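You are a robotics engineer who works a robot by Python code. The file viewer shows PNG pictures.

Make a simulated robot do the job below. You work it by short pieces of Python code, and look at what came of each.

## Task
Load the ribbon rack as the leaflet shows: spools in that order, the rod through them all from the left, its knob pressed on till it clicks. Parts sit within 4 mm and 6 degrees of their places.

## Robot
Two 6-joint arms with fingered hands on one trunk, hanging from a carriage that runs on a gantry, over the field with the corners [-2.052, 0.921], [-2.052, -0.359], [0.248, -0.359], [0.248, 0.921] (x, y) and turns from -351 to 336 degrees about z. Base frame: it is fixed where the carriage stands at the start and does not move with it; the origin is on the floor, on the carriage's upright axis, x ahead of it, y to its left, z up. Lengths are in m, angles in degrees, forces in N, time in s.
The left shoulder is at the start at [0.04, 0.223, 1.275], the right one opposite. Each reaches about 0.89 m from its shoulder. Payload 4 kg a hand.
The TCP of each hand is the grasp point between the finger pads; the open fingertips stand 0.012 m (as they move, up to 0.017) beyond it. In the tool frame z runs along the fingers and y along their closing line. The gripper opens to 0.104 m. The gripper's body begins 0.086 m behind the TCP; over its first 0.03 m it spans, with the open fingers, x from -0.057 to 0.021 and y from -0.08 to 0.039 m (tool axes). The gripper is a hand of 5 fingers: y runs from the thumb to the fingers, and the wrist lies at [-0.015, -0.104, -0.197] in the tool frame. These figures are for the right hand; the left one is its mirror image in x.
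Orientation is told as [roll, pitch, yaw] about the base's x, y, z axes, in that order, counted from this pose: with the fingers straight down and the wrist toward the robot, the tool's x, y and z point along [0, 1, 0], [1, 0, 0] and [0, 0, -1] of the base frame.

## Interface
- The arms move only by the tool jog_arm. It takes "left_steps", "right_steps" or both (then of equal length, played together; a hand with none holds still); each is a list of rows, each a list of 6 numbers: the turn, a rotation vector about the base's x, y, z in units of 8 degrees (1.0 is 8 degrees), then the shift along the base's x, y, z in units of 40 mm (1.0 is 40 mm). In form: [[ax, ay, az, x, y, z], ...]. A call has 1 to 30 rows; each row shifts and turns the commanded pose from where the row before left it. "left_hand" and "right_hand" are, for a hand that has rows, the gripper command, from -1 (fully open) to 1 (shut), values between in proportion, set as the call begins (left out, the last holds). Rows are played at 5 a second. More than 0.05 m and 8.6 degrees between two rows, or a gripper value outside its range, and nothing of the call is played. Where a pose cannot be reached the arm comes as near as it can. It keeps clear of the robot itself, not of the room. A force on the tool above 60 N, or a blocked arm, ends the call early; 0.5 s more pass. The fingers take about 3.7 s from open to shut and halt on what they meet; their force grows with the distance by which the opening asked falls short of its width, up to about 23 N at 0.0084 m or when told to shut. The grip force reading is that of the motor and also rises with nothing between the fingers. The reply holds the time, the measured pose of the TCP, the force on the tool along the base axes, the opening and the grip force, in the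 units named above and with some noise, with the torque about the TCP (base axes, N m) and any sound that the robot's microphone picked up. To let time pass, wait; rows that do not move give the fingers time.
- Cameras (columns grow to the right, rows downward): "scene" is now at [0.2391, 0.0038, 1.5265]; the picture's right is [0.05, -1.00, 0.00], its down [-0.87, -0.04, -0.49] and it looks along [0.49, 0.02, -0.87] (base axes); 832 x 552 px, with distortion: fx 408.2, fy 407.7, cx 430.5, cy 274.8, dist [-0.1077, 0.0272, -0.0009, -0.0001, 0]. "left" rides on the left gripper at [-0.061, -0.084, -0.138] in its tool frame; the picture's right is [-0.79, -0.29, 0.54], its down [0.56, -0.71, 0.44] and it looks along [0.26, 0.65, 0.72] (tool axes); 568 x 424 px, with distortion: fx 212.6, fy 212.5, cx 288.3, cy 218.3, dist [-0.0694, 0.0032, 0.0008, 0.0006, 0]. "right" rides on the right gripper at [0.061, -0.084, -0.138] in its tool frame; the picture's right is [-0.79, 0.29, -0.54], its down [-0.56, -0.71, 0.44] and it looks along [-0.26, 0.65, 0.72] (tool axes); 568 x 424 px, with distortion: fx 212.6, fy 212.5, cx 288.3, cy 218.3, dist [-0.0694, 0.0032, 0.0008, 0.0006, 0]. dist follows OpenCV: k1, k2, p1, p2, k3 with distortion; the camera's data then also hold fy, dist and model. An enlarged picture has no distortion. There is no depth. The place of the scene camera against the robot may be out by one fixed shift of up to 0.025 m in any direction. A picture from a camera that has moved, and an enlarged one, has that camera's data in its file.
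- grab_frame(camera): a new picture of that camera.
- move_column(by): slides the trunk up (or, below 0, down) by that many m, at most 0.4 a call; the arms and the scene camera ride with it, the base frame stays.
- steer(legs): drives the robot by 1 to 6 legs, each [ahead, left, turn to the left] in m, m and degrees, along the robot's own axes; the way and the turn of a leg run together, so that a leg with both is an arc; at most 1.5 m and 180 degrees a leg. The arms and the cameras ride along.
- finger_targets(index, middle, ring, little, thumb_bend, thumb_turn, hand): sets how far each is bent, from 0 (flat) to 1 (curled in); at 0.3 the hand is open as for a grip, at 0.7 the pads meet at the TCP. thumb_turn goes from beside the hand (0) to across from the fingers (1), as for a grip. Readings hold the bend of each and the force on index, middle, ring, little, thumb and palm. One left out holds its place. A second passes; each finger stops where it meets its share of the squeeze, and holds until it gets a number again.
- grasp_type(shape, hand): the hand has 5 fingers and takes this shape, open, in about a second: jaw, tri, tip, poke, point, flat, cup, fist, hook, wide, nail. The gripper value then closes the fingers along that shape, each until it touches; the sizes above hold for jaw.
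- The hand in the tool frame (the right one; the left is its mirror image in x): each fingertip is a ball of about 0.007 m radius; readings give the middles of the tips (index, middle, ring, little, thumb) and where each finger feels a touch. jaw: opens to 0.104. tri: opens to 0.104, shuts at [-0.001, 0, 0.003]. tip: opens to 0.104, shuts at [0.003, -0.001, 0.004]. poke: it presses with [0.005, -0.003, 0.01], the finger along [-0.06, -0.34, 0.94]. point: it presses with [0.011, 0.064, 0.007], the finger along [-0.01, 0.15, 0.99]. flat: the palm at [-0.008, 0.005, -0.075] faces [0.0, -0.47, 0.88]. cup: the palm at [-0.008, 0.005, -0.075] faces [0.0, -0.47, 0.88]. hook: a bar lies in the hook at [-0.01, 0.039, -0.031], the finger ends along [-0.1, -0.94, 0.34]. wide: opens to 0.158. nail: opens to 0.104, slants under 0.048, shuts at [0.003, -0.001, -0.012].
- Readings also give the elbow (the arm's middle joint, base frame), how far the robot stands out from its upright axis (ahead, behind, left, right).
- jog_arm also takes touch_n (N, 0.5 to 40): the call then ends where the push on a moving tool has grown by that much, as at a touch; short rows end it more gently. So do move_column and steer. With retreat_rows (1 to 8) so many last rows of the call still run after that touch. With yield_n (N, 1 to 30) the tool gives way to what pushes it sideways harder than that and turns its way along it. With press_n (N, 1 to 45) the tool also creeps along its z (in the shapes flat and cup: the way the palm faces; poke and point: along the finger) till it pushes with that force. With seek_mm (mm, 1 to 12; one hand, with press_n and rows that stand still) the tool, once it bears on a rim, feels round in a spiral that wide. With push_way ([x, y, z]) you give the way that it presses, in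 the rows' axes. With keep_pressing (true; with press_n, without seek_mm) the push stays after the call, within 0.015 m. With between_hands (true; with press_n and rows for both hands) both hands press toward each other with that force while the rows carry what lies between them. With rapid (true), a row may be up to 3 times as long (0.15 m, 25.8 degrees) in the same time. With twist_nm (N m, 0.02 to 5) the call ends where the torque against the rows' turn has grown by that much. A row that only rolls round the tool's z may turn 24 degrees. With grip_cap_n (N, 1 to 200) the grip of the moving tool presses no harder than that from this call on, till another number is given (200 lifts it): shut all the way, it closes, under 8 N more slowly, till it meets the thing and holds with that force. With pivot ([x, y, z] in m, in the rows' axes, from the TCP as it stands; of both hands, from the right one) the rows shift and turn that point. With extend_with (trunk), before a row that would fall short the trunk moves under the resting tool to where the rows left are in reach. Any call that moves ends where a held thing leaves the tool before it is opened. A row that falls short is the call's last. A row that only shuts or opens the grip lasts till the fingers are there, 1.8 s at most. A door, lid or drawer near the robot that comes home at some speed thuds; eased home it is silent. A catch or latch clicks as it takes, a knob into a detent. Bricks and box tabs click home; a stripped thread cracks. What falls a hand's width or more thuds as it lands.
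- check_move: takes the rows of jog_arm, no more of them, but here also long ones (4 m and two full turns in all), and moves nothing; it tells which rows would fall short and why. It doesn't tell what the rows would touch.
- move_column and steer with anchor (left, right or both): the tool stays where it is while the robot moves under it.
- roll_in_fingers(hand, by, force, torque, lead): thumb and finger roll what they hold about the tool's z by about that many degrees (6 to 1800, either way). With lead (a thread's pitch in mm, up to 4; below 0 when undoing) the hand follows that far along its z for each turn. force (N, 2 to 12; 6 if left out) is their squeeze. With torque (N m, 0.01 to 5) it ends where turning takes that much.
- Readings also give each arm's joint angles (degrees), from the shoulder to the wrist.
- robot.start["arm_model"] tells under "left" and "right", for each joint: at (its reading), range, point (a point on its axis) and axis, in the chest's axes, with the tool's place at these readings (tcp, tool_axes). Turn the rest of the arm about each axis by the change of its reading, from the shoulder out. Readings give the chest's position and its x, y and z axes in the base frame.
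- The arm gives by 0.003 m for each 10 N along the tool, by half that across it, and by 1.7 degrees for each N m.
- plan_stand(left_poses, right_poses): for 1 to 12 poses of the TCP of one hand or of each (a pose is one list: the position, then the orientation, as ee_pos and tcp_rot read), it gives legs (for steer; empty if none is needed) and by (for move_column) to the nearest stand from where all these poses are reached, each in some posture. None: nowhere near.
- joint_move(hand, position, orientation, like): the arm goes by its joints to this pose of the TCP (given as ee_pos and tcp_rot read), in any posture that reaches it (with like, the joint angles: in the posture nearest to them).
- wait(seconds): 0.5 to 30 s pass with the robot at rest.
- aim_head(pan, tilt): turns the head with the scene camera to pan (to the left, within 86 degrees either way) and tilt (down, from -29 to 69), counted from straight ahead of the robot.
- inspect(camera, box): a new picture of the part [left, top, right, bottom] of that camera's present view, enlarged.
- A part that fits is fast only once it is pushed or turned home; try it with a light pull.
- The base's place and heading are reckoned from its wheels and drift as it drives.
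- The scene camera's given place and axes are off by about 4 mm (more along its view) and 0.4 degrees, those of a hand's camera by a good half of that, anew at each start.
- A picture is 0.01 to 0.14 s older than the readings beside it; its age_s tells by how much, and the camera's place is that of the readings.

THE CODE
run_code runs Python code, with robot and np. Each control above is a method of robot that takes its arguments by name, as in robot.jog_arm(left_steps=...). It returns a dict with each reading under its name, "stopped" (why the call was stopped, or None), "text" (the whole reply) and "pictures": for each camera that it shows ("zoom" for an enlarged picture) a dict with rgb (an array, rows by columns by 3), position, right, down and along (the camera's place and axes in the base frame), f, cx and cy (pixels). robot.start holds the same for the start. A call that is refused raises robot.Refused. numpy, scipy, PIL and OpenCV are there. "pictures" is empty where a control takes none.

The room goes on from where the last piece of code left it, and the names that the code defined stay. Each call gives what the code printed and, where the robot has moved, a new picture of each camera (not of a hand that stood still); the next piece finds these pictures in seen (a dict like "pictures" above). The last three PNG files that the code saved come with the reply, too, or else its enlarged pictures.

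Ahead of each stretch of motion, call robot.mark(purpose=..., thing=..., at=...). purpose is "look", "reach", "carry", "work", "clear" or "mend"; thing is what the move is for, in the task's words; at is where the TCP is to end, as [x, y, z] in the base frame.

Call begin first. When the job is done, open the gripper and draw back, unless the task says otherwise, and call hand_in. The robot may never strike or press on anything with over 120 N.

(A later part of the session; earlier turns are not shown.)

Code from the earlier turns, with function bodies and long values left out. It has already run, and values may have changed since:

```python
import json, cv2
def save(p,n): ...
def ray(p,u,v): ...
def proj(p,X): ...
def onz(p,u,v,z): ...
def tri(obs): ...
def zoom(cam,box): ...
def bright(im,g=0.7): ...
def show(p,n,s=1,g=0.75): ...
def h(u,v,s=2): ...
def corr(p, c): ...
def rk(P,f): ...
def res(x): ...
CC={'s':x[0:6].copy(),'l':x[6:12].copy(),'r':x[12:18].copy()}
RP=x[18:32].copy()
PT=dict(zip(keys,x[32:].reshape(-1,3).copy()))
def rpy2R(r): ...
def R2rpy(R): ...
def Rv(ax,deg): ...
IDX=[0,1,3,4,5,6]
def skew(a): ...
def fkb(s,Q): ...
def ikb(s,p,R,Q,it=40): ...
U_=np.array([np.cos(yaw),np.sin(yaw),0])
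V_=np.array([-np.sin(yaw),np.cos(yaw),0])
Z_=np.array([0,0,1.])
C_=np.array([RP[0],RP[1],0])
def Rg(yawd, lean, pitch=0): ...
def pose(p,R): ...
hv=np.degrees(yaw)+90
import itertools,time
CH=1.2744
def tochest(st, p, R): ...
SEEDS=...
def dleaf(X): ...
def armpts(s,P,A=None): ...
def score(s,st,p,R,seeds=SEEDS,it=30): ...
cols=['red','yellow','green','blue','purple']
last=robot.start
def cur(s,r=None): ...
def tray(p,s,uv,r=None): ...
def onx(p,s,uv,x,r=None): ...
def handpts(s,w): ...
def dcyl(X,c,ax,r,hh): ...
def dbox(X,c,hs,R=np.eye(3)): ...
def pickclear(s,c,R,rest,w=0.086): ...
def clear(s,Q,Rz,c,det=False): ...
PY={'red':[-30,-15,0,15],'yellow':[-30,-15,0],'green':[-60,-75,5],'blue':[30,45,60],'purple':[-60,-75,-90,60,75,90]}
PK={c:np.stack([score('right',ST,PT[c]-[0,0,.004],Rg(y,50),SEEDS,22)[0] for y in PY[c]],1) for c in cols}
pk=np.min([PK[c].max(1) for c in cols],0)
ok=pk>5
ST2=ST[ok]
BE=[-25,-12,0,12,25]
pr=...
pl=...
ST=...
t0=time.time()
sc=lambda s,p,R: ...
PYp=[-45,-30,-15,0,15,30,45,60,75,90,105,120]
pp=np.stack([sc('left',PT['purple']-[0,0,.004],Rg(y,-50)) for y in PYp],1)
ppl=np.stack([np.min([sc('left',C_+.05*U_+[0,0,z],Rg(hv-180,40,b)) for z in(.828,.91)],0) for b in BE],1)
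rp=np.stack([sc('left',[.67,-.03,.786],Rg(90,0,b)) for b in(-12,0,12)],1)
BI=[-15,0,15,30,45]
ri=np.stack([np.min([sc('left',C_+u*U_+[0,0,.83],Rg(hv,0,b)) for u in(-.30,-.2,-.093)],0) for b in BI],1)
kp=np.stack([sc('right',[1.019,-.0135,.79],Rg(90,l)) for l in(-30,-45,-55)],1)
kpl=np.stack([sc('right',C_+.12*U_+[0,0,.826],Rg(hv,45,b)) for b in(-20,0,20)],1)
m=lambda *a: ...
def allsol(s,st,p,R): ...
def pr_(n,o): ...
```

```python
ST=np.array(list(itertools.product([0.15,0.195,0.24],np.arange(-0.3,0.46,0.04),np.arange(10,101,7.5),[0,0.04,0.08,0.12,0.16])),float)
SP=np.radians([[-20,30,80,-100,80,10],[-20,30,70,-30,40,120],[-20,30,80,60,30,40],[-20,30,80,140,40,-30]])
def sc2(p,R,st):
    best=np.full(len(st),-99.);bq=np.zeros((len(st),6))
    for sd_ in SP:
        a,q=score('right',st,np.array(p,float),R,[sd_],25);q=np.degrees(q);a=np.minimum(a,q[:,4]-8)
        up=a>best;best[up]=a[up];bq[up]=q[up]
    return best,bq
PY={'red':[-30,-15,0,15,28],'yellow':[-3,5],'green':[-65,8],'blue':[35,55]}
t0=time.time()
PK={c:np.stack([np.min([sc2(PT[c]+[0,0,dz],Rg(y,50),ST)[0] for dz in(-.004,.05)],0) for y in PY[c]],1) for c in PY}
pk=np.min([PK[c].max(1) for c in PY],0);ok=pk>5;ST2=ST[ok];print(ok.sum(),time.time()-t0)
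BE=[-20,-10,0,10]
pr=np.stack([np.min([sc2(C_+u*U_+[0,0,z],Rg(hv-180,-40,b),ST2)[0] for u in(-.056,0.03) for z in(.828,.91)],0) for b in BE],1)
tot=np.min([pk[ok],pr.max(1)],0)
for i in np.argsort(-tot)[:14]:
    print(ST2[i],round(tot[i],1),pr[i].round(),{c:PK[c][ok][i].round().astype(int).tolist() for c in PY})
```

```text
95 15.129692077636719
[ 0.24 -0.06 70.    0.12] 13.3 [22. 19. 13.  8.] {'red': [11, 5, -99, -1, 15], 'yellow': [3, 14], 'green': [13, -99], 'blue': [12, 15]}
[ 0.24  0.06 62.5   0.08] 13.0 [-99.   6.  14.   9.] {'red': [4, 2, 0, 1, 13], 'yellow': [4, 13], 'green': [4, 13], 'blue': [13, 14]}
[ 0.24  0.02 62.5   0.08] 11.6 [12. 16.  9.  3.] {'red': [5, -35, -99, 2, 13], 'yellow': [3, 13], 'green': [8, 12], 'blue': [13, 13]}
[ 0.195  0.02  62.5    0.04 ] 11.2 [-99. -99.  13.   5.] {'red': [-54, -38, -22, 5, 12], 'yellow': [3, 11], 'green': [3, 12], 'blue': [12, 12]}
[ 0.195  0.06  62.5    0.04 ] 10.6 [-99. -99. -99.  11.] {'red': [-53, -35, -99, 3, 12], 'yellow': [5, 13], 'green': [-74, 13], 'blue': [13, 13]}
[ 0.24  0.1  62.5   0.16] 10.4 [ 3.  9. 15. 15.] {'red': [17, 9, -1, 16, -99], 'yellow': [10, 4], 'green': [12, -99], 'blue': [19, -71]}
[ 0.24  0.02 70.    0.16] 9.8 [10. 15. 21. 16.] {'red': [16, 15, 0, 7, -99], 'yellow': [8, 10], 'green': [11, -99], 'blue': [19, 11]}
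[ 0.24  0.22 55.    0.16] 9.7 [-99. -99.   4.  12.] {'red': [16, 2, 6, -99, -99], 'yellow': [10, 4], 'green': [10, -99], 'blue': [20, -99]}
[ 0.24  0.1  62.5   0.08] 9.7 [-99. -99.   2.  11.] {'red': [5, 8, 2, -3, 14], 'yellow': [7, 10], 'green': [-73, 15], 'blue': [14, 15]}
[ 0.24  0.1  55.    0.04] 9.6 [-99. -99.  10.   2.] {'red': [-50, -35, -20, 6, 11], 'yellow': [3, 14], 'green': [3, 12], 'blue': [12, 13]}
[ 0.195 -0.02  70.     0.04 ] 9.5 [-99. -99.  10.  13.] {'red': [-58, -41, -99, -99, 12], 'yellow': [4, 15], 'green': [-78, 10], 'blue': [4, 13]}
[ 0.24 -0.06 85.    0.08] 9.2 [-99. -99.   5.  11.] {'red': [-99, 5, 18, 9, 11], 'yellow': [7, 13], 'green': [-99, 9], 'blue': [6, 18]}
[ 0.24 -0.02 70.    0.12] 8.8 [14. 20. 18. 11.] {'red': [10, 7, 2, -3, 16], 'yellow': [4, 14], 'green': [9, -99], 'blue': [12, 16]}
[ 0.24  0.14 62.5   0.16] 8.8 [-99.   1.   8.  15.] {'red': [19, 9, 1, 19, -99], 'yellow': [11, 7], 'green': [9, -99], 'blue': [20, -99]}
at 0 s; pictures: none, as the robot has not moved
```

```python
ST=np.array(list(itertools.product([0.15,0.195,0.24],np.arange(-0.35,0.2,0.04),np.arange(-70,21,7.5),[-0.08,-0.04,0,0.04,0.08,0.12,0.16])),float)
def sc3(s,sg,p,R,st):
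    best=np.full(len(st),-99.);bq=np.zeros((len(st),6))
    for q5,q7 in((-110,0),(110,0),(-30,100),(30,-100),(0,0)):
        a,q=score(s,st,np.array(p,float),R,[np.radians([10,20,80,q5,sg*55,q7])],25);q=np.degrees(q);a=np.minimum(a,sg*q[:,4]-8)
        up=a>best;best[up]=a[up];bq[up]=q[up]
    return best,bq
PY={'red':[-30,135,145],'yellow':[45,135],'green':[60,80,100,120],'blue':[60,120],'purple':[30,60,90,120]}
for sg in(-1,1):
  t0=time.time();ok=np.ones(len(ST),bool);PK={}
  for c in PY:
    PK[c]=np.full((len(ST),len(PY[c])),-99.)
    if ok.any():PK[c][ok]=np.stack([np.min([sc3('left',sg,PT[c]+[0,0,dz],Rg(y,-50),ST[ok])[0] for dz in(-.004,.05)],0) for y in PY[c]],1)
    ok&=PK[c].max(1)>5
  ST2=ST[ok];print(sg,ok.sum(),time.time()-t0)
  if not ok.any():continue
  BE=[-15,0,15]
  pr=np.stack([np.min([sc3('left',sg,C_+u*U_+[0,0,z],Rg(hv,40,b),ST2)[0] for u in(-.056,0.03) for z in(.828,.91)],0) for b in BE],1)
  pl=np.stack([np.min([sc3('left',sg,C_+u*U_+[0,0,z],Rg(hv-180,40,b),ST2)[0] for u in(.05,) for z in(.828,.91)],0) for b in BE],1)
  tot=np.min([np.min([PK[c][ok].max(1) for c in PY],0),pr.max(1)],0)
  for i in np.argsort(-tot)[:8]:
    print(ST2[i],round(tot[i],1),pr[i].round(),pl[i].round(),{c:PK[c][ok][i].round().astype(int).tolist() for c in PY})
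```

```text
-1 19 3.6552159786224365
[  0.24  -0.19 -47.5    0.12] 3.3 [2. 3. 1.] [-99. -99. -99.] {'red': [-99, 5, -99], 'yellow': [-99, 8], 'green': [7, -99, -99, -99], 'blue': [7, 10], 'purple': [-48, 8, -97, 3]}
[  0.24  -0.23 -47.5    0.12] 1.5 [-99. -99.   1.] [-99. -99. -99.] {'red': [-99, 5, -99], 'yellow': [-99, 11], 'green': [7, -99, -99, -99], 'blue': [5, 13], 'purple': [-48, 11, 2, 5]}
[  0.24  -0.11 -70.     0.16] 1.4 [  1. -99. -99.] [-99. -99. -99.] {'red': [-99, 19, -99], 'yellow': [1, 9], 'green': [-36, 17, -99, -99], 'blue': [5, 22], 'purple': [5, 11, 2, 10]}
[  0.24  -0.19 -55.     0.12] 0.1 [-99. -99.   0.] [-99. -99. -99.] {'red': [-99, 12, -99], 'yellow': [-99, 8], 'green': [10, 4, -99, -99], 'blue': [2, 18], 'purple': [2, 8, 4, 11]}
[  0.24  -0.27 -55.     0.08] -99.0 [-99. -99. -99.] [-99. -99. -99.] {'red': [-99, 12, 10], 'yellow': [-99, 6], 'green': [9, 16, 3, -99], 'blue': [-99, 6], 'purple': [-99, -99, 2, 13]}
[  0.195  -0.19  -62.5     0.08 ] -99.0 [-99. -99. -99.] [-99. -99. -99.] {'red': [-99, 12, 9], 'yellow': [-99, 9], 'green': [7, 13, 2, -99], 'blue': [-99, 9], 'purple': [-99, -99, 3, 7]}
[  0.195  -0.15  -70.      0.12 ] -99.0 [-99. -99. -99.] [-99. -99. -99.] {'red': [-99, 13, -99], 'yellow': [-99, 12], 'green': [-99, 10, -99, -99], 'blue': [-99, 14], 'purple': [-99, 3, 2, 10]}
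[  0.195  -0.23  -55.      0.08 ] -99.0 [-99. -99. -99.] [-99. -99. -99.] {'red': [-99, 6, -99], 'yellow': [-99, 10], 'green': [5, 3, -99, -99], 'blue': [-99, 16], 'purple': [-99, -99, 4, 10]}
1 23 3.799229860305786
[  0.24  -0.11 -40.     0.12] 2.5 [-99.   2. -99.] [-99. -99. -99.] {'red': [-99, 5, -99], 'yellow': [7, -99], 'green': [1, 7, -99, -99], 'blue': [19, 6], 'purple': [16, 5, 27, 5]}
[  0.195   0.01  -47.5     0.08 ] -99.0 [-99. -99. -99.] [6. 4. 5.] {'red': [-99, 6, -99], 'yellow': [13, -99], 'green': [-99, 6, -99, -99], 'blue': [10, -99], 'purple': [13, 4, 17, -99]}
[  0.24  -0.23 -10.     0.  ] -99.0 [-99. -99. -99.] [-99. -99. -99.] {'red': [-99, 20, -99], 'yellow': [13, 2], 'green': [-37, 3, 24, -99], 'blue': [-43, 15], 'purple': [4, -50, 10, 9]}
[  0.24  -0.23 -17.5    0.04] -99.0 [-99. -99. -99.] [-99. -99. -99.] {'red': [-99, 20, -99], 'yellow': [7, -99], 'green': [-31, 2, 19, -99], 'blue': [0, 14], 'purple': [-19, 2, 18, 14]}
[  0.24  -0.19 -17.5    0.04] -99.0 [-99. -99. -99.] [-99. -99. -99.] {'red': [-99, 17, -99], 'yellow': [13, -99], 'green': [-34, 7, 23, -99], 'blue': [-42, 15], 'purple': [-27, 3, 24, 16]}
[  0.24  -0.19 -10.     0.  ] -99.0 [-99. -99. -99.] [-99. -99. -99.] {'red': [-99, 17, -99], 'yellow': [5, 4], 'green': [-39, 8, 27, -99], 'blue': [-47, 11], 'purple': [7, -51, 7, 10]}
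[  0.24  -0.15 -25.     0.04] -99.0 [-99. -99. -99.] [-99. -99. -99.] {'red': [-99, 10, 7], 'yellow': [6, -99], 'green': [-40, 5, 19, -99], 'blue': [4, 7], 'purple': [2, 3, 25, 9]}
[  0.24  -0.19 -25.     0.08] -99.0 [-99. -99. -99.] [-99. -99. -99.] {'red': [-99, 18, -99], 'yellow': [9, -99], 'green': [-99, 6, -99, -99], 'blue': [10, 13], 'purple': [3, 3, 23, 12]}
at 0 s; pictures: none, as the robot has not moved
```

```python
def pc2(s,c,R,rest):
    a=[pickclear(s,c,R,rest,w) for w in(.086,.078,.07)];k=min(a,key=lambda t:t[1]);return k[0],int(k[1]*1000)
for s,lean,cs,ys in(('right',50,cols[:2],range(-50,41,5)),('left',-50,cols[2:4],range(40,146,5))):
    for c in cs: print(c,[(y,)+pc2(s,c,Rg(y,lean),cols[cols.index(c)+1:]) for y in ys])
def search(s,lean,PY,extra,ST,n=6):
 for sg in(-1,1):
  ok=np.ones(len(ST),bool);PK={}
  items={c:[[(PT[c]+[0,0,dz],Rg(y,lean)) for dz in(-.004,.05)] for y in PY[c]] for c in PY};items.update(extra)
  for c,alts in items.items():
    PK[c]=np.full((len(ST),len(alts)),-99.)
    if ok.any():PK[c][ok]=np.stack([np.min([sc3(s,sg,p,R,ST[ok])[0] for p,R in al],0) for al in alts],1)
    ok&=PK[c].max(1)>3
  print(s,sg,ok.sum());tot=np.min([PK[c].max(1) for c in PK],0)
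  for i in np.argsort(-tot)[:n]:
    if tot[i]>0:print(ST[i],round(tot[i],1),{c:PK[c][i].round().astype(int).tolist() for c in PK})
ST=np.array(list(itertools.product([0.06,0.12,0.18,0.24],np.arange(-0.35,0.46,0.05),np.arange(0,101,10),[0,0.05,0.1,0.15,0.2])),float)
search('right',50,{'red':[-35,-20,0,15,28],'yellow':[-20,-8,4]},{'pl':[[(C_+u*U_+[0,0,z],Rg(hv-180,-40,b)) for u in(-.056,-.02) for z in(.828,.91)] for b in(-15,0,15)]},ST)
ST=np.array(list(itertools.product([0.12,0.18,0.24],np.arange(-0.35,0.21,0.05),np.arange(-70,31,10),[-0.05,0,0.05,0.1,0.15,0.2])),float)
search('left',-50,{'green':[60,75,90,105,118],'blue':[108,120,130],'purple':[15,35,60,90,120]},{'pl':[[(C_+u*U_+[0,0,z],Rg(hv-180,40,b)) for u in(0,.056) for z in(.828,.91)] for b in(-15,0,15)]},ST)
```

```text
red [(-50, 'rimL', 3), (-45, 'rimL', 6), (-40, 'rimL', 8), (-35, 'rimL', 12), (-30, 'rimL', 15), (-25, 'blue', 18), (-20, 'green', 18), (-15, 'green', 15), (-10, 'green', 13), (-5, 'green', 10), (0, 'green', 8), (5, 'green', 7), (10, 'green', 7), (15, 'green', 7), (20, 'green', 8), (25, 'green', 10), (30, 'green', 10), (35, 'green', 3), (40, 'green', -2)]
yellow [(-50, 'rimN', 3), (-45, 'rimN', 5), (-40, 'rimN', 7), (-35, 'rimN', 10), (-30, 'purple', 13), (-25, 'purple', 11), (-20, 'purple', 9), (-15, 'purple', 9), (-10, 'purple', 9), (-5, 'blue', 9), (0, 'blue', 8), (5, 'blue', 7), (10, 'blue', 3), (15, 'purple', -1), (20, 'purple', -4), (25, 'purple', -8), (30, 'purple', -8), (35, 'purple', -8), (40, 'purple', -8)]
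green [(40, 'rimF', -4), (45, 'rimF', -1), (50, 'rimF', 2), (55, 'rimF', 6), (60, 'rimF', 10), (65, 'rimF', 12), (70, 'rimF', 14), (75, 'rimF', 16), (80, 'rimF', 19), (85, 'rimF', 22), (90, 'rimF', 25), (95, 'rimF', 24), (100, 'rimF', 21), (105, 'rimF', 17), (110, 'rimF', 14), (115, 'rimF', 10), (120, 'rimF', 7), (125, 'rimF', 4), (130, 'rimF', 2), (135, 'rimF', 0), (140, 'rimF', 0), (145, 'rimF', 0)]
blue [(40, 'rimL', -2), (45, 'rimL', -1), (50, 'rimL', 1), (55, 'rimL', 0), (60, 'rimL', 0), (65, 'rimL', 0), (70, 'rimL', 0), (75, 'rimL', -1), (80, 'rimL', -1), (85, 'rimL', 0), (90, 'rimL', 0), (95, 'rimL', 1), (100, 'rimL', 2), (105, 'rimL', 4), (110, 'rimL', 6), (115, 'rimL', 9), (120, 'rimL', 12), (125, 'purple', 15), (130, 'purple', 8), (135, 'purple', 2), (140, 'purple', -4), (145, 'purple', -10)]
right -1 86
[ 0.24 -0.05 90.    0.15] 14.7 {'red': [-72, 9, 16, -30, -99], 'yellow': [-71, 4, 15], 'pl': [7, 12, 17]}
[  0.24  -0.1  100.     0.15] 14.5 {'red': [6, 15, 19, 16, -99], 'yellow': [-9, 5, 15], 'pl': [6, 10, 17]}
[  0.24  -0.15 100.     0.2 ] 13.6 {'red': [7, 15, -99, -99, -99], 'yellow': [-6, 8, 17], 'pl': [13, 14, 12]}
[  0.18  -0.15 100.     0.15] 12.9 {'red': [3, 15, 11, -99, -99], 'yellow': [-78, 4, 15], 'pl': [7, 13, 13]}
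[ 0.24 -0.1  90.    0.2 ] 11.8 {'red': [3, 14, 8, -99, -99], 'yellow': [-6, 7, 18], 'pl': [6, 10, 12]}
[ 0.24 -0.   90.    0.15] 11.6 {'red': [6, 19, 20, -35, -99], 'yellow': [-6, 11, 12], 'pl': [-53, 5, 12]}
right 1 288
[ 0.24 -0.05 90.    0.2 ] 22.2 {'red': [15, 23, 14, -99, -99], 'yellow': [-5, 5, 22], 'pl': [15, 21, 28]}
[ 0.24 -0.1  90.    0.2 ] 20.6 {'red': [15, 21, 11, -99, -99], 'yellow': [-5, 4, 23], 'pl': [23, 29, 29]}
[ 0.24 -0.15 90.    0.2 ] 19.5 {'red': [17, 20, -99, -99, -99], 'yellow': [-5, 2, 21], 'pl': [31, 36, 26]}
[  0.24  -0.1  100.     0.2 ] 19.3 {'red': [9, 19, 18, -99, -99], 'yellow': [-4, 6, 21], 'pl': [13, 19, 25]}
[  0.24  -0.15 100.     0.15] 18.7 {'red': [0, 7, 19, 12, -99], 'yellow': [-5, 3, 21], 'pl': [17, 21, 28]}
[ 0.24  0.05 80.    0.2 ] 18.1 {'red': [21, 22, 13, -99, -99], 'yellow': [-4, 7, 18], 'pl': [8, 15, 23]}
left -1 1
[ 0.24 -0.15  0.    0.  ] 4.4 {'green': [3, 9, -99, -99, -99], 'blue': [-5, -1, 4], 'purple': [7, 1, -2, -67, -99], 'pl': [-99, -86, 5]}
left 1 54
[ 0.24 -0.15  0.    0.  ] 13.7 {'green': [-34, 15, -99, -99, -99], 'blue': [9, 12, 14], 'purple': [-55, 15, -46, 7, -99], 'pl': [-99, 16, 9]}
[  0.24   0.05 -40.     0.15] 12.3 {'green': [17, -99, -99, -99, -99], 'blue': [18, 10, 4], 'purple': [-1, 20, 4, 18, 9], 'pl': [8, 10, 12]}
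[  0.24   0.1  -30.     0.1 ] 11.1 {'green': [21, -99, -99, -99, -99], 'blue': [15, 11, 4], 'purple': [-32, 11, 3, 2, -99], 'pl': [9, 20, 8]}
[  0.24   0.1  -40.     0.1 ] 11.1 {'green': [14, 24, -99, -99, -99], 'blue': [12, 3, -99], 'purple': [-26, 0, 3, 11, 3], 'pl': [10, 13, 6]}
[  0.24   0.1  -50.     0.15] 10.7 {'green': [15, 20, -99, -99, -99], 'blue': [11, 3, -99], 'purple': [9, 26, 4, 21, 3], 'pl': [8, 9, 11]}
[  0.24   0.15 -50.     0.15] 10.6 {'green': [19, -99, -99, -99, -99], 'blue': [11, 3, -99], 'purple': [10, 16, 4, 17, -99], 'pl': [12, 16, 9]}
at 0 s; pictures: none, as the robot has not moved
```

```python
for st in([0.24,-0.05,72,0.13],[0.24,-0.03,78,0.15],[0.24,0.02,72,0.16]):
    print(st)
    for c,ys in(('red',(-25,-15,28)),('yellow',(-5,2)),('green',(-58,-68)),('blue',(35,55))):
        for y in ys:
            for dz in(-.004,.05): pr_((c,y,dz),[o for o in allsol('right',st,PT[c]+[0,0,dz],Rg(y,50)) if o[0][4]>0])
    for u in(-.056,.026):
        for b in(-8,0): 
            for z in(.828,.92): pr_((u,b,z),[o for o in allsol('right',st,C_+u*U_+[0,0,z],Rg(hv-180,-40,b)) if o[0][4]>0])
```

```text
[0.24, -0.05, 72, 0.13]
   ('red', -25, -0.004) [-9, 30, 74, 144, 39, -28] m20 c53
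   ('red', -25, 0.05) [-15, 37, 87, 154, 47, -32] m10 c108
   ('red', -15, -0.004) [-11, 33, 73, 145, 28, -30] m19 c53
   ('red', -15, 0.05) [-17, 41, 86, 156, 36, -34] m8 c108
   ('red', 28, -0.004) [4, 31, 25, -30, 39, 113] m23 c33
   ('red', 28, 0.05) [-10, 37, 50, -30, 27, 125] m47 c81
   ('yellow', -5, -0.004) [-31, 17, 99, 128, 32, -34] m35 c3
   ('yellow', -5, 0.05) [-36, 22, 111, 138, 39, -40] m26 c48
   ('yellow', 2, -0.004) [-32, 20, 99, 130, 25, -35] m34 c23
   ('yellow', 2, 0.05) [-37, 26, 110, 141, 33, -41] m23 c59
   ('green', -58, -0.004) [10, 30, 48, 145, 55, -16] m19 c54
   ('green', -58, 0.05) [3, 36, 66, 155, 65, -22] m9 c108
   ('green', -68, -0.004) [19, 28, 38, 142, 60, -11] m22 c54
   ('green', -68, 0.05) [9, 33, 60, 152, 72, -19] m12 c108
   ('blue', 35, -0.004) [-17, 28, 56, -29, 28, 113] m49 c33
   ('blue', 35, 0.05) [-25, 34, 72, -29, 19, 120] m41 c83
   ('blue', 55, -0.004) [-4, 32, 33, -47, 54, 114] m31 c32
   ('blue', 55, 0.05) [-15, 38, 54, -45, 46, 124] m48 c81
   (-0.056, -8, 0.828) [-28, 13, 98, -123, 87, 4] m28 c75
   (-0.056, -8, 0.92) [-30, 18, 116, -119, 93, 18] m22 c161
   (-0.056, 0, 0.828) [-24, 13, 93, -119, 92, 6] m23 c73
   (-0.056, 0, 0.92) [-27, 18, 111, -114, 98, 21] m17 c153
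   (0.026, -8, 0.828) [-35, 26, 97, -110, 80, -1] m31 c78
   (0.026, -8, 0.92) [-41, 38, 115, -103, 77, 13] m25 c170
   (0.026, 0, 0.828) [-31, 25, 92, -107, 87, 1] m28 c73
   (0.026, 0, 0.92) [-37, 36, 110, -99, 85, 15] m29 c165
[0.24, -0.03, 78, 0.15]
   ('red', -25, -0.004) [-16, 33, 73, 140, 40, -15] m24 c54
   ('red', -25, 0.05) [-23, 40, 86, 151, 48, -18] m13 c108
   ('red', -15, -0.004) [-19, 35, 72, 136, 30, -13] m28 c54
   ('red', -15, 0.05) [-26, 44, 85, 149, 38, -17] m15 c108
   ('red', 28, -0.004) 
   ('red', 28, 0.05) [-19, 38, 50, -9, 29, 111] m47 c88
   ('yellow', -5, -0.004) [-36, 17, 97, 118, 34, -18] m30 c10
   ('yellow', -5, 0.05) [-42, 23, 109, 129, 41, -25] m24 c50
   ('yellow', 2, -0.004) [-37, 20, 96, 116, 28, -17] m29 c32
   ('yellow', 2, 0.05) [-43, 26, 108, 128, 35, -24] m23 c63
   ('green', -58, -0.004) [3, 35, 46, 149, 53, -8] m15 c55
   ('green', -58, 0.05) [-6, 41, 65, 160, 64, -13] m4 c108
   ('green', -68, -0.004) [11, 33, 37, 148, 58, -5] m16 c55
   ('green', -68, 0.05) [0, 39, 60, 159, 71, -11] m5 c108
   ('blue', 35, -0.004) [-23, 28, 54, -11, 30, 100] m43 c42
   ('blue', 35, 0.05) [-34, 35, 74, 0, 19, 97] m32 c98
   ('blue', 55, -0.004) [-8, 32, 27, -35, 58, 105] m25 c38
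   ('blue', 55, 0.05) [-23, 38, 53, -30, 46, 113] m43 c87
   (-0.056, -8, 0.828) [-35, 16, 96, -117, 77, 1] m31 c75
   (-0.056, -8, 0.92) [-39, 24, 115, -114, 80, 16] m27 c160
   (-0.056, 0, 0.828) [-31, 17, 91, -113, 83, 3] m32 c73
   (-0.056, 0, 0.92) [-36, 24, 110, -108, 85, 18] m30 c153
   (0.026, -8, 0.828) [-42, 28, 94, -104, 70, -6] m24 c78
   (0.026, -8, 0.92) [-51, 41, 113, -98, 64, 8] m15 c170
   (0.026, 0, 0.828) [-38, 27, 89, -101, 78, -4] m28 c73
   (0.026, 0, 0.92) [-47, 40, 109, -93, 72, 9] m19 c165
[0.24, 0.02, 72, 0.16]
   ('red', -25, -0.004) [-16, 31, 72, 136, 35, -16] m28 c54
   ('red', -25, 0.05) [-23, 38, 86, 148, 43, -21] m16 c108
   ('red', -15, -0.004) [-17, 33, 70, 131, 24, -14] m33 c54
   ('red', -15, 0.05) [-25, 41, 84, 146, 32, -20] m18 c108
   ('red', 28, -0.004) 
   ('red', 28, 0.05) [-14, 37, 43, -19, 36, 114] m41 c86
   ('yellow', -5, -0.004) [-37, 16, 95, 111, 28, -15] m29 c11
   ('yellow', -5, 0.05) [-43, 22, 108, 125, 34, -24] m23 c51
   ('yellow', 2, -0.004) [-37, 18, 94, 107, 22, -13] m29 c34
   ('yellow', 2, 0.05) [-44, 25, 107, 123, 28, -23] m22 c64
   ('green', -58, -0.004) [4, 32, 45, 144, 49, -9] m20 c55
   ('green', -58, 0.05) [-5, 39, 65, 156, 60, -15] m8 c108
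   ('green', -68, -0.004) [12, 30, 37, 143, 55, -6] m21 c55
   ('green', -68, 0.05) [1, 36, 61, 155, 67, -13] m9 c108
   ('blue', 35, -0.004) [-19, 28, 48, -20, 37, 103] m46 c40
   ('blue', 35, 0.05) [-30, 33, 68, -15, 27, 105] m36 c92
   ('blue', 55, -0.004) [-1, 31, 15, -42, 66, 101] m13 c41
   ('blue', 55, 0.05) [-19, 37, 47, -37, 52, 113] m45 c87
   (-0.056, -8, 0.828) [-37, 16, 95, -120, 78, -5] m29 c76
   (-0.056, -8, 0.92) [-42, 23, 115, -115, 82, 10] m24 c160
   (-0.056, 0, 0.828) [-33, 16, 90, -116, 85, -2] m30 c73
   (-0.056, 0, 0.92) [-38, 23, 110, -111, 88, 12] m27 c152
   (0.026, -8, 0.828) [-43, 27, 92, -106, 72, -12] m23 c78
   (0.026, -8, 0.92) [-53, 41, 112, -99, 67, 2] m13 c170
   (0.026, 0, 0.828) [-39, 27, 88, -105, 80, -10] m27 c73
   (0.026, 0, 0.92) [-48, 39, 107, -96, 76, 3] m18 c165
at 0 s; pictures: none, as the robot has not moved
```

```python
def rep(r,s=None,full=False):
    global last
    last=r
    print('t',r['time'],'stopped',r['stopped'])
    for ss in ([s] if s else ['left','right']):
        print(ss,*[f"{k}={r.get(ss+'_'+k)}" for k in('ee_pos','tcp_rot','force','moment','grip_width','finger forces','joint angles')])
    known=('time','left_','right_','trunk travel','stands out','chest axes','head pan')
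    for l in r['text'].split('\n'):
        k=l.split(':')[0]
        if full or k not in robot.start: print('  ',l)
    return r
robot.mark(purpose='reach',thing='red spool',at=[0.892,0.178,0.79])
r=robot.move_column(by=0.135)
def arc(dx,dy,th):
    t=np.radians(th);k=1 if abs(t)<1e-6 else 2*np.sin(t/2)/t
    c,s=np.cos(-t/2),np.sin(-t/2);return [float((c*dx-s*dy)/k),float((s*dx+c*dy)/k),float(th)]
r=robot.steer(legs=[arc(0.237,-0.037,74)]);rep(r,full=True)
r=robot.aim_head(pan=-78,tilt=69);last=r;print(r['head pan, tilt'])
```

```text
t 5.9 stopped None
left ee_pos=[0.1299, 0.5749, 1.2207] tcp_rot=[0.1, 0.0, 73.7] force=[0.6, -0.1, 0.3] moment=[0.01, 0.01, 0.0] grip_width=0.1039 finger forces=[0.0, 0.1, 0.0, 0.0, 0.1, 0.1] joint angles=[38.8, 0.8, 0.0, 112.5, 0.9, -114.2, 0.4]
right ee_pos=[0.609, 0.4665, 1.1675] tcp_rot=[0.0, 0.1, 73.6] force=[-1.3, -0.4, 0.2] moment=[0.02, -0.01, -0.02] grip_width=0.1034 finger forces=[0.0, 0.1, 0.0, 0.0, 0.0, 0.0] joint angles=[35.7, -10.4, 0.0, 103.5, -10.7, -102.0, -2.5]
   time: 5.9
   left_ee_pos: [0.1299, 0.5749, 1.2207]
   left_tcp_rot: [0.1, 0.0, 73.7]
   left_force: [0.6, -0.1, 0.3]
   left_moment: [0.01, 0.01, 0.0]
   left_grip_width: 0.1039
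   left_gripper_force: 0.2
   left_shape: jaw
   left_bend: [0.3, 0.3, 0.3, 0.3, 0.3, 0.98]
   left_finger forces: [0.0, 0.1, 0.0, 0.0, 0.1, 0.1]
   left_fingertips: [[-0.0107, 0.0577, 0.0024], [0.0106, 0.059, 0.0041], [0.0309, 0.0582, 0.0001], [0.0546, 0.055, -0.0179], [0.0001, -0.0589, 0.0022]]
   left_joint angles: [38.8, 0.8, 0.0, 112.5, 0.9, -114.2, 0.4]
   left_elbow: [0.094, 0.2911, 1.1627]
   right_ee_pos: [0.609, 0.4665, 1.1675]
   right_tcp_rot: [0.0, 0.1, 73.6]
   right_force: [-1.3, -0.4, 0.2]
   right_moment: [0.02, -0.01, -0.02]
   right_grip_width: 0.1034
   right_gripper_force: 0.1
   right_shape: jaw
   right_bend: [0.3, 0.3, 0.3, 0.3, 0.3, 0.98]
   right_finger forces: [0.0, 0.1, 0.0, 0.0, 0.0, 0.0]
   right_fingertips: [[0.0113, 0.0584, 0.0022], [-0.0108, 0.0588, 0.0048], [-0.0309, 0.0594, 0.0002], [-0.0549, 0.0554, -0.0173], [-0.0001, -0.0581, 0.0019]]
   right_joint angles: [35.7, -10.4, 0.0, 103.5, -10.7, -102.0, -2.5]
   right_elbow: [0.4631, 0.1665, 1.1543]
   trunk travel left (down, up): [-0.583, 0.217]
   robot x, y, heading: [0.2335, -0.0415, 73.7]
   stands out: [0.666, 0.094, 0.337, 0.288]
   chest position: [0.2354, -0.0382, 1.4101]
   chest axes: [[0.2822, 0.9594, 0.0001], [-0.9594, 0.2822, 0.0], [-0.0001, -0.0001, 1.0]]
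   head pan, tilt: [2.7, 60.4]
[-78.1, 68.8]
at 8 s; pictures: scene, right, left
```

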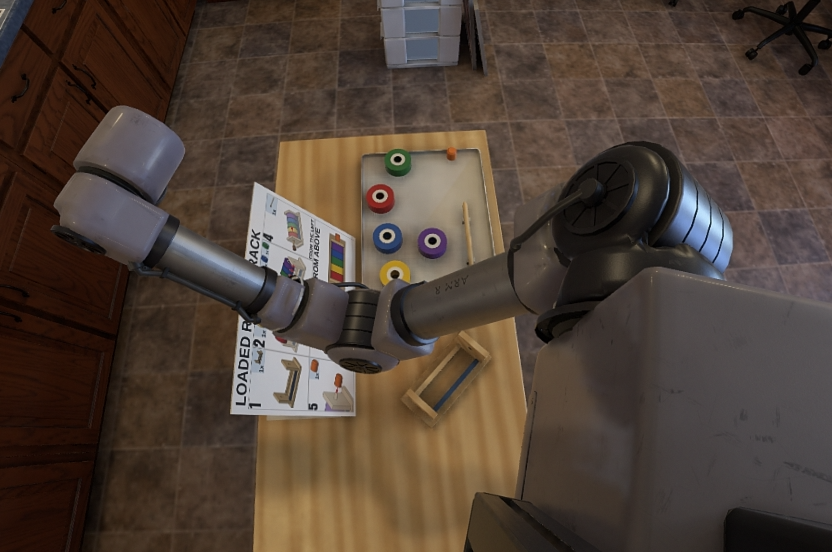

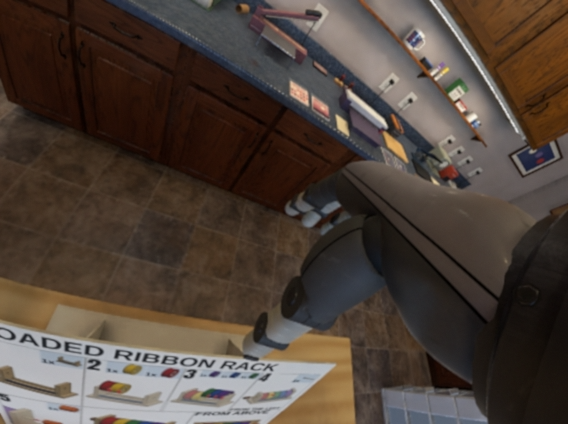

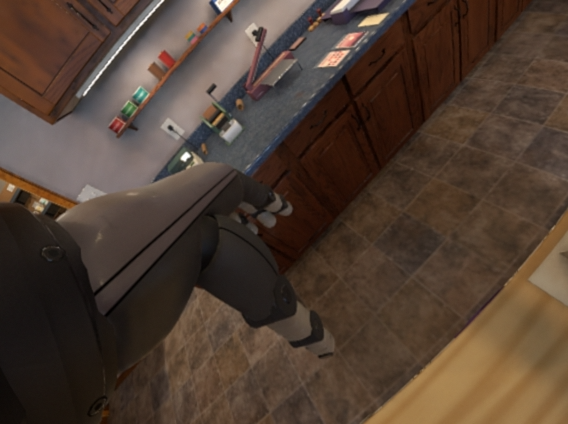

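```python
def rackedges(P):
    E=[]
    for a,b in(('L','L+t'),('-L','-L-t')):
        c=[f'{a},W,H',f'{b},W,H',f'{b},-W,H',f'{a},-W,H']
        E+=[(c[i],c[(i+1)%4]) for i in range(4)]+[(k,k[:-1]+'zb') for k in c]
    E+=[(f'-L,{v},zr',f'L,{v},zr') for v in('g','g2','-g','-g2')]
    return [np.array([rk(P,a),rk(P,b)]) for a,b in E]
def circ(c,ax,r,n=48):
    ax=np.array(ax,float)/np.linalg.norm(ax);e1=np.cross(ax,[0.3,0.5,0.81]);e1/=np.linalg.norm(e1);e2=np.cross(ax,e1);t=np.linspace(0,2*np.pi,n+1)
    return c+r*(np.cos(t)[:,None]*e1+np.sin(t)[:,None]*e2)
def over(p,lines,n,s=2,g=0.7):
    im=cv2.resize(bright(p['rgb'],g),None,fx=s,fy=s,interpolation=cv2.INTER_CUBIC)
    for L in lines:
        uv=(proj(p,L)+0.5)*s-0.5
        cv2.polylines(im,[np.round(np.clip(uv,-9000,9000)*16).astype(np.int32)],False,(0,255,255),1,cv2.LINE_AA,4)
    save(im,n)
s1a=zoom('scene',[398,326,498,430]);s1b=zoom('scene',[355,140,495,290]);s1c=zoom('scene',[225,180,365,420])
print({k:v for k,v in s1a.items() if k!='rgb'})
over(corr(s1a,CC['s']),rackedges(RP),'a.png');over(corr(s1b,CC['s']),[circ(PT[c],Z_,.0346) for c in cols],'b.png')
save(cv2.resize(np.ascontiguousarray(np.rot90(bright(s1c['rgb']),-1)),None,fx=1.5,fy=1.5),'c.png')
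```

```text
{'position': array([0.3456, 0.1098, 1.6507]), 'right': array([-0.0772, -0.997 ,  0.    ]), 'down': array([-0.9298,  0.072 , -0.361 ]), 'along': array([ 0.3599, -0.0279, -0.9326]), 'f': 2096.6, 'cx': 323.9, 'cy': -263.9, 'age_s': 0.051}
at 8 s; pictures: a.png, b.png, c.png
```

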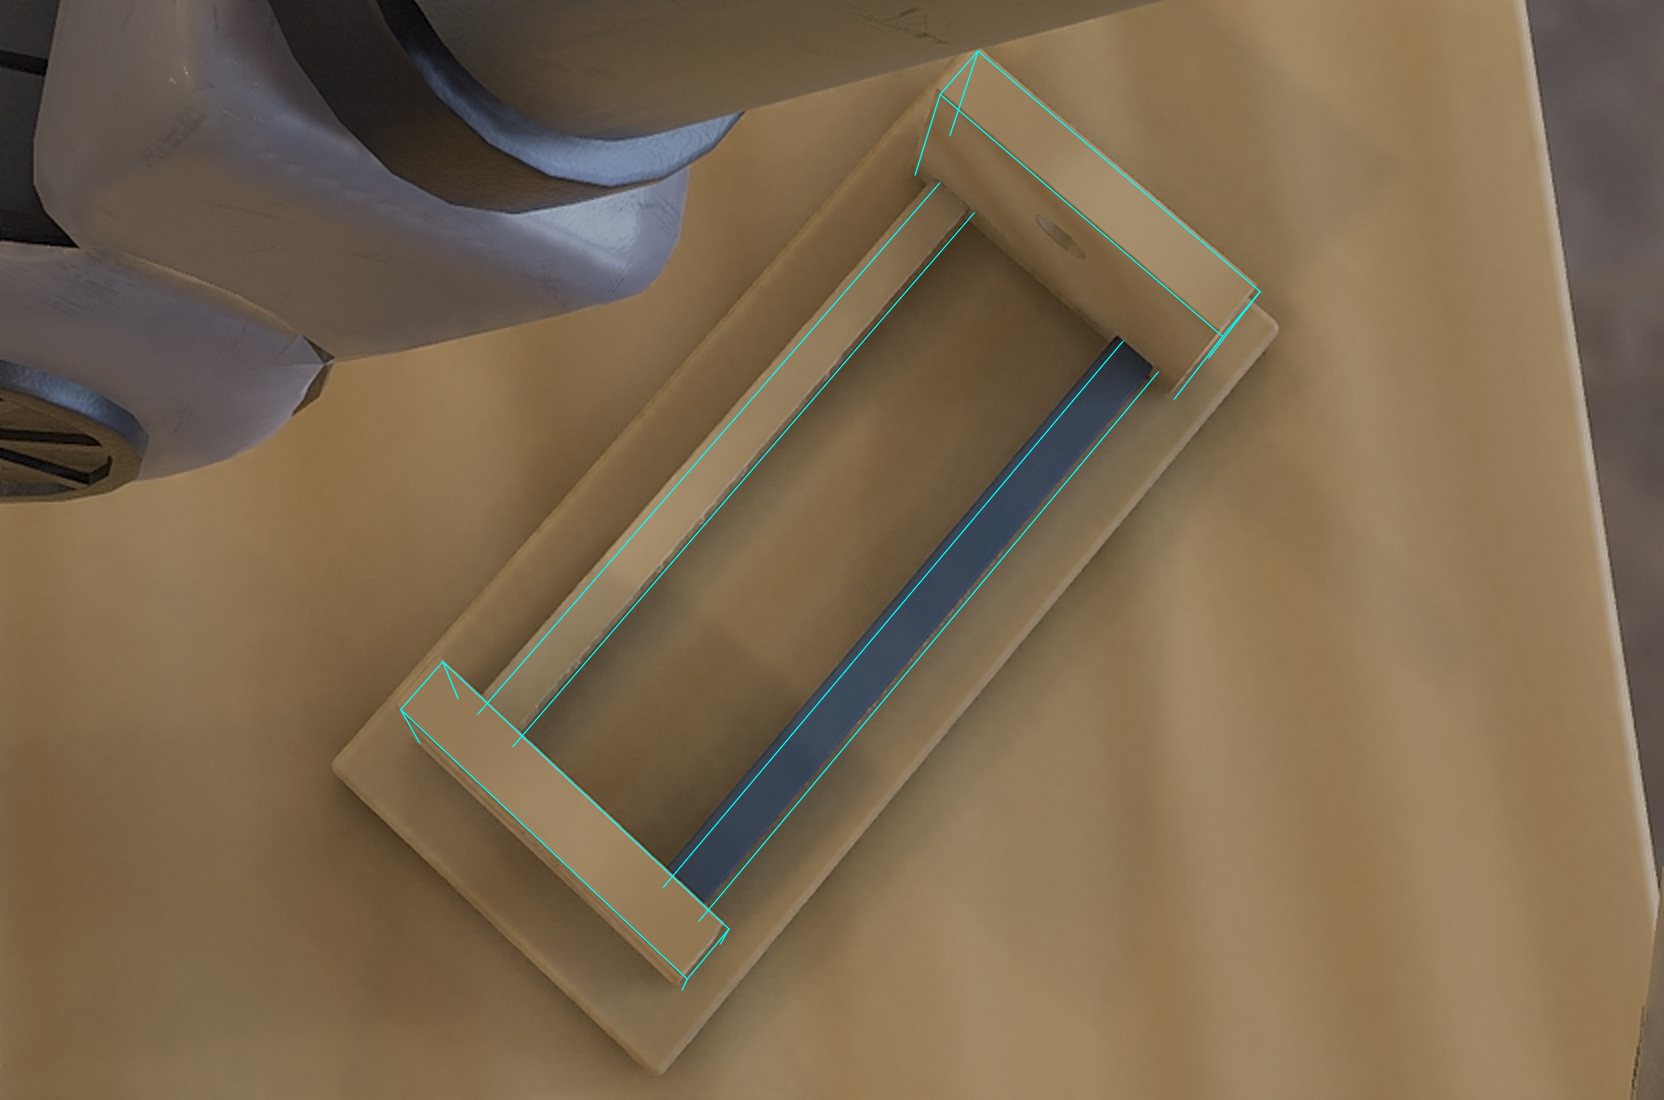

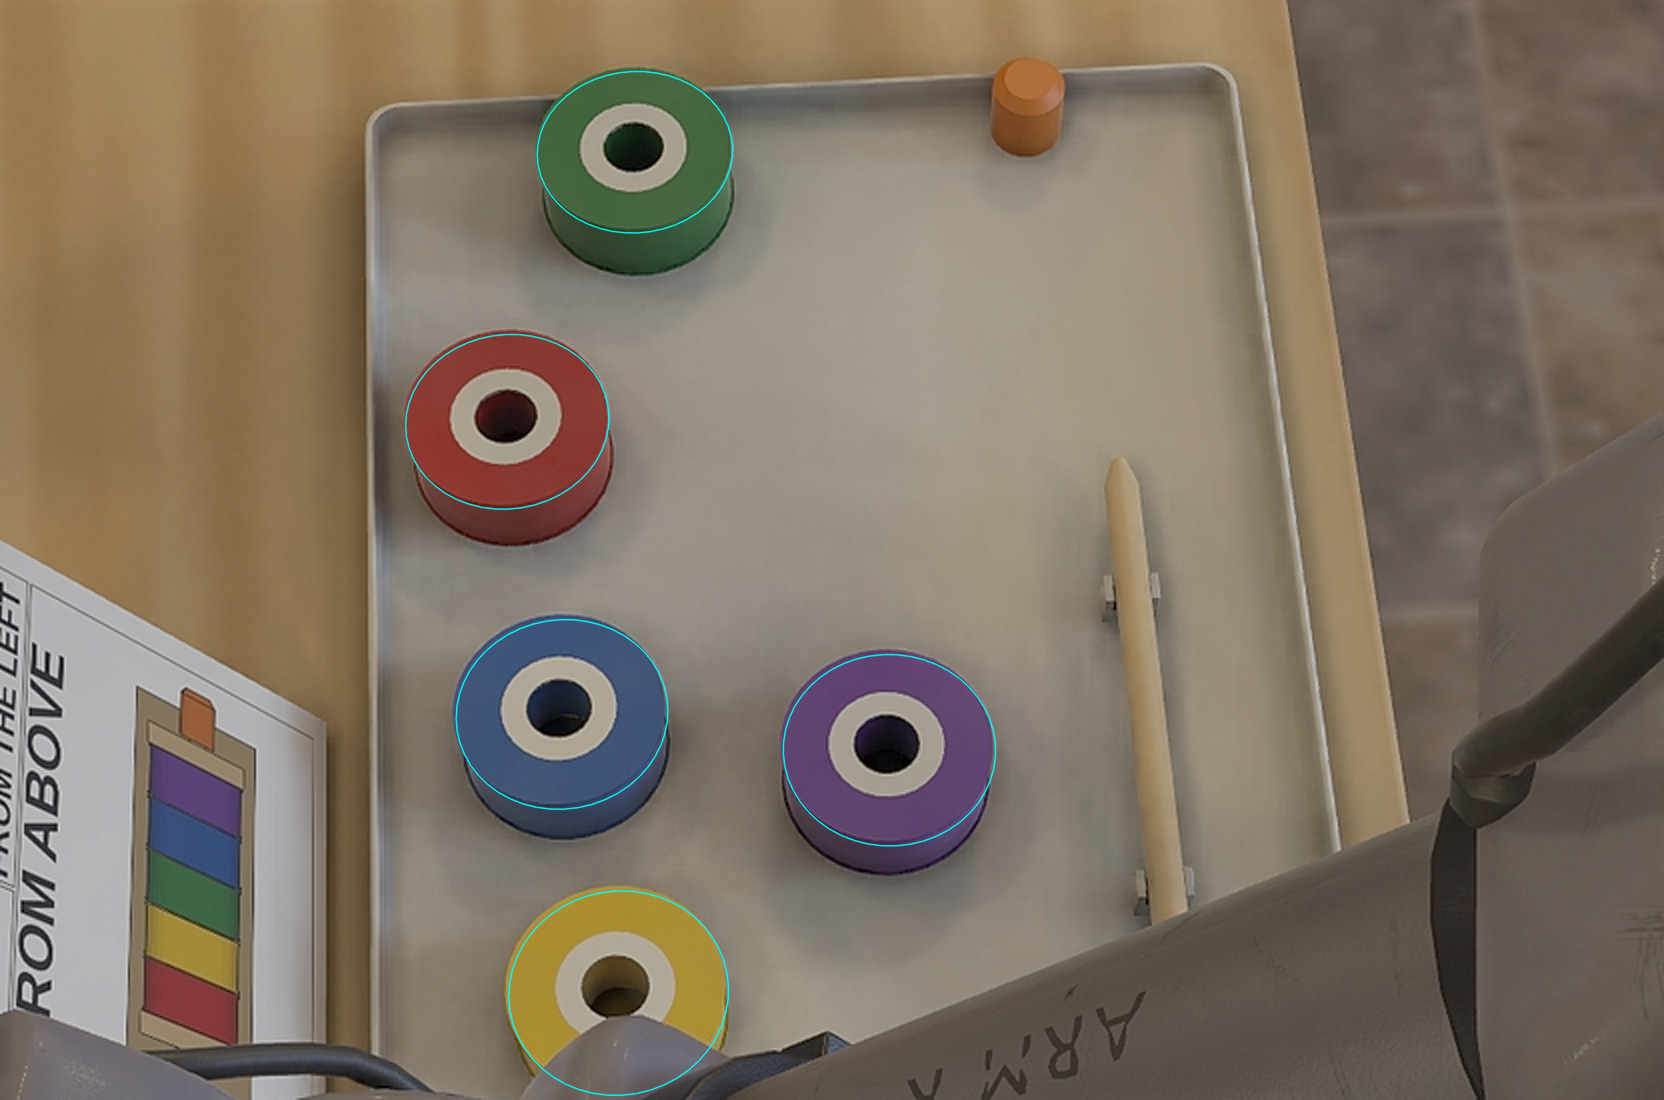

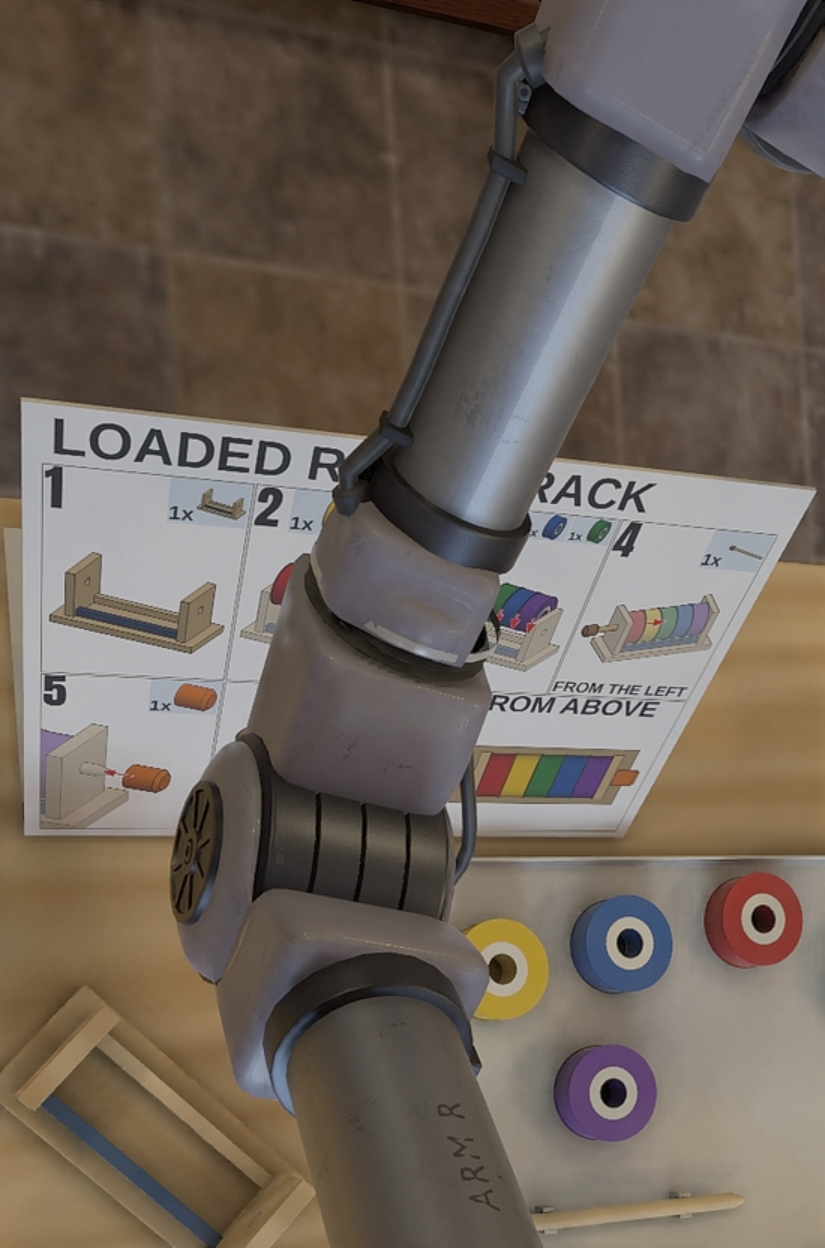

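```python
s0=corr(robot.start['pictures']['scene'],CC['s']);s1=corr(seen['scene'],CC['s'])
print(tri([(s0,229,138),(s1,254,182)]),tri([(s0,137,351),(s1,230,414)]))
def stand(r=None):
    r=r or last;c=r['chest position'];a=r['chest axes'][0]
    return np.array([c[0],c[1],np.degrees(np.arctan2(a[1],a[0])),c[2]-CH])
def qnow(s): return np.radians(np.array(last[s+'_joint angles'])[IDX])
def fkw(s,Q,st=None):
    st=stand() if st is None else st
    p,R,P,A=fkb(s,np.atleast_2d(Q));Rz=Rv(Z_,st[2]);c=np.array([st[0],st[1],CH+st[3]])
    return p@Rz.T+c,Rz@R
p_,R_=fkw('right',qnow('right'));print(p_,R2rpy(R_[0]))
Rr=Rg(-18,50);pre=np.r_[PT['red'][:2],0.87]-0.03*Rr[:,2]
o=[a for a in allsol('right',stand(),pre,Rr) if a[0][4]>0];pr_('pre',o)
Q=np.linspace(qnow('right'),np.radians(o[0][0]),15);pp_,RR_=fkw('right',Q)
st=np.tile(stand(),(15,1));_,_,Rz,c=tochest(st,pre,Rr);HP,Hr=handpts('right',.104)
cl=np.array(clear('right',Q,Rz,c,True)).T
for i in range(15):
    X=HP@RR_[i].T+pp_[i];print(pp_[i],cl[i],round((dleaf(X)-Hr).min(),3),round((X[:,2]-Hr).min(),3))
```

```text
(array([0.7991, 0.396 , 1.0251]), [0.0004800843490605019, 0.00048008434906055935]) (array([0.3799, 0.3976, 1.0298]), [0.0007258960951197596, 0.0007258960951199468])
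[[0.6089 0.4665 1.1674]] [ 0.0042  0.0208 73.6732]
   pre [-28, 50, 97, 158, 47, -23] m6 c149
[0.6089 0.4665 1.1674] [0.3029 0.244  0.2028 0.1085] 0.144 1.156
[0.6103 0.4888 1.136 ] [0.2828 0.2236 0.1944 0.1129] 0.108 1.119
[0.6067 0.5026 1.1096] [0.2659 0.2058 0.1589 0.1195] 0.079 1.086
[0.6017 0.508  1.0891] [0.2526 0.1912 0.1258 0.1283] 0.059 1.059
[0.5993 0.5056 1.0746] [0.2431 0.1803 0.0959 0.1392] 0.044 1.039
[0.6026 0.4969 1.0651] [0.2376 0.1741 0.0706 0.1516] 0.031 1.024
[0.6141 0.4829 1.0586] [0.2361 0.1769 0.0532 0.1642] 0.018 1.015
[0.635  0.4646 1.0524] [0.2306 0.1889 0.0487 0.1764] 0.002 1.009
[0.6651 0.4421 1.0437] [0.2014 0.202  0.0589 0.1881] -0.004 1.002
[0.7026 0.4147 1.0301] [0.178  0.2125 0.0744 0.1996] 0.009 0.993
[0.7448 0.3809 1.01  ] [0.1605 0.2297 0.0929 0.2107] 0.004 0.974
[0.7881 0.3391 0.9835] [0.1491 0.2187 0.1148 0.2213] 0.038 0.947
[0.8283 0.288  0.9522] [0.1437 0.203  0.1405 0.2313] 0.058 0.919
[0.8617 0.2268 0.9193] [0.1438 0.1943 0.1704 0.2407] 0.083 0.894
[0.885  0.1563 0.8893] [0.149  0.1924 0.205  0.2494] 0.119 0.872
at 8 s; pictures: none, as the robot has not moved
```

```python
LFU=np.array([0,0.152,0.262]);LFL=np.linalg.norm(LFU);LFU/=LFL
def chk(s,Q,w=.09,step=1):
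    pp_,RR_=fkw(s,Q);st=np.tile(stand(),(len(Q),1));_,_,Rz,c=tochest(st,pp_[0],RR_[0]);HP,Hr=handpts(s,w)
    cl=np.array(clear(s,Q,Rz,c,True)).T
    for i in list(range(0,len(Q)-1,step))+[len(Q)-1]:
        X=HP@RR_[i].T+pp_[i];print(i,pp_[i].round(3),np.degrees(Q[i]).round().astype(int),'tab,rack,leaf,body',(cl[i]*1000).astype(int),'hand leaf',int(1000*(dleaf(X)-Hr).min()),'low',round((X[:,2]-Hr).min(),3))
pre=np.r_[PT['red'][:2],0.85]-0.012*Rr[:,2]
o=[a for a in allsol('right',stand(),pre,Rr) if a[0][4]>0];pr_('pre',o)
qm=np.radians([-2,45,100,15,-75,-8])
chk('right',np.linspace(qnow('right'),qm,8));chk('right',np.linspace(qm,np.radians(o[0][0]),12))
```

```text
pre [-22, 43, 89, 155, 41, -26] m9 c117
0 [0.609 0.466 1.167] [  36  -10  104  -11 -102   -2] tab,rack,leaf,body [302 244 179 108] hand leaf 126 low 1.155
1 [0.663 0.44  1.12 ] [ 30  -2 103  -7 -98  -3] tab,rack,leaf,body [278 221 170 121] hand leaf 79 low 1.106
2 [0.715 0.405 1.08 ] [ 25   5 102  -3 -94  -4] tab,rack,leaf,body [262 204 132 138] hand leaf 56 low 1.063
3 [0.765 0.366 1.048] [ 20  13 102   0 -90  -5] tab,rack,leaf,body [254 196 110 158] hand leaf 10 low 1.028
4 [0.812 0.323 1.025] [ 14  21 102   4 -87  -6] tab,rack,leaf,body [256 205 107 180] hand leaf 11 low 1.002
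5 [0.856 0.28  1.011] [  9  29 101   8 -83  -6] tab,rack,leaf,body [267 231 121 201] hand leaf 62 low 0.985
6 [0.896 0.239 1.006] [  3  37 100  11 -79  -7] tab,rack,leaf,body [287 271 150 221] hand leaf 109 low 0.977
7 [0.933 0.202 1.009] [ -2  45 100  15 -75  -8] tab,rack,leaf,body [313 316 185 239] hand leaf 153 low 0.977
0 [0.933 0.202 1.009] [ -2  45 100  15 -75  -8] tab,rack,leaf,body [313 316 185 239] hand leaf 153 low 0.977
1 [0.897 0.232 0.97 ] [ -4  45  99  28 -64 -10] tab,rack,leaf,body [301 311 159 239] hand leaf 101 low 0.945
2 [0.859 0.259 0.946] [ -6  45  98  40 -54 -11] tab,rack,leaf,body [276 307 138 239] hand leaf 48 low 0.931
3 [0.825 0.283 0.937] [ -8  45  97  53 -43 -13] tab,rack,leaf,body [257 303 123 238] hand leaf 8 low 0.917
4 [0.801 0.302 0.938] [ -9  44  96  66 -33 -15] tab,rack,leaf,body [243 299 114 238] hand leaf -5 low 0.911
5 [0.791 0.314 0.946] [-11  44  95  79 -22 -16] tab,rack,leaf,body [217 296 112 238] hand leaf -5 low 0.912
6 [0.796 0.319 0.953] [-13  44  94  91 -12 -18] tab,rack,leaf,body [189 294 114 237] hand leaf 2 low 0.917
7 [0.814 0.313 0.954] [-15  44  93 104  -1 -20] tab,rack,leaf,body [165 286 119 237] hand leaf 33 low 0.919
8 [0.839 0.296 0.945] [-17  44  92 117  10 -21] tab,rack,leaf,body [145 257 129 237] hand leaf 40 low 0.915
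9 [0.864 0.265 0.925] [-19  44  91 129  20 -23] tab,rack,leaf,body [131 229 141 236] hand leaf 50 low 0.901
10 [0.883 0.223 0.895] [-21  44  90 142  31 -25] tab,rack,leaf,body [121 203 155 236] hand leaf 69 low 0.873
11 [0.889 0.169 0.858] [-22  43  89 155  41 -26] tab,rack,leaf,body [117 181 173 236] hand leaf 91 low 0.839
at 8 s; pictures: none, as the robot has not moved
```

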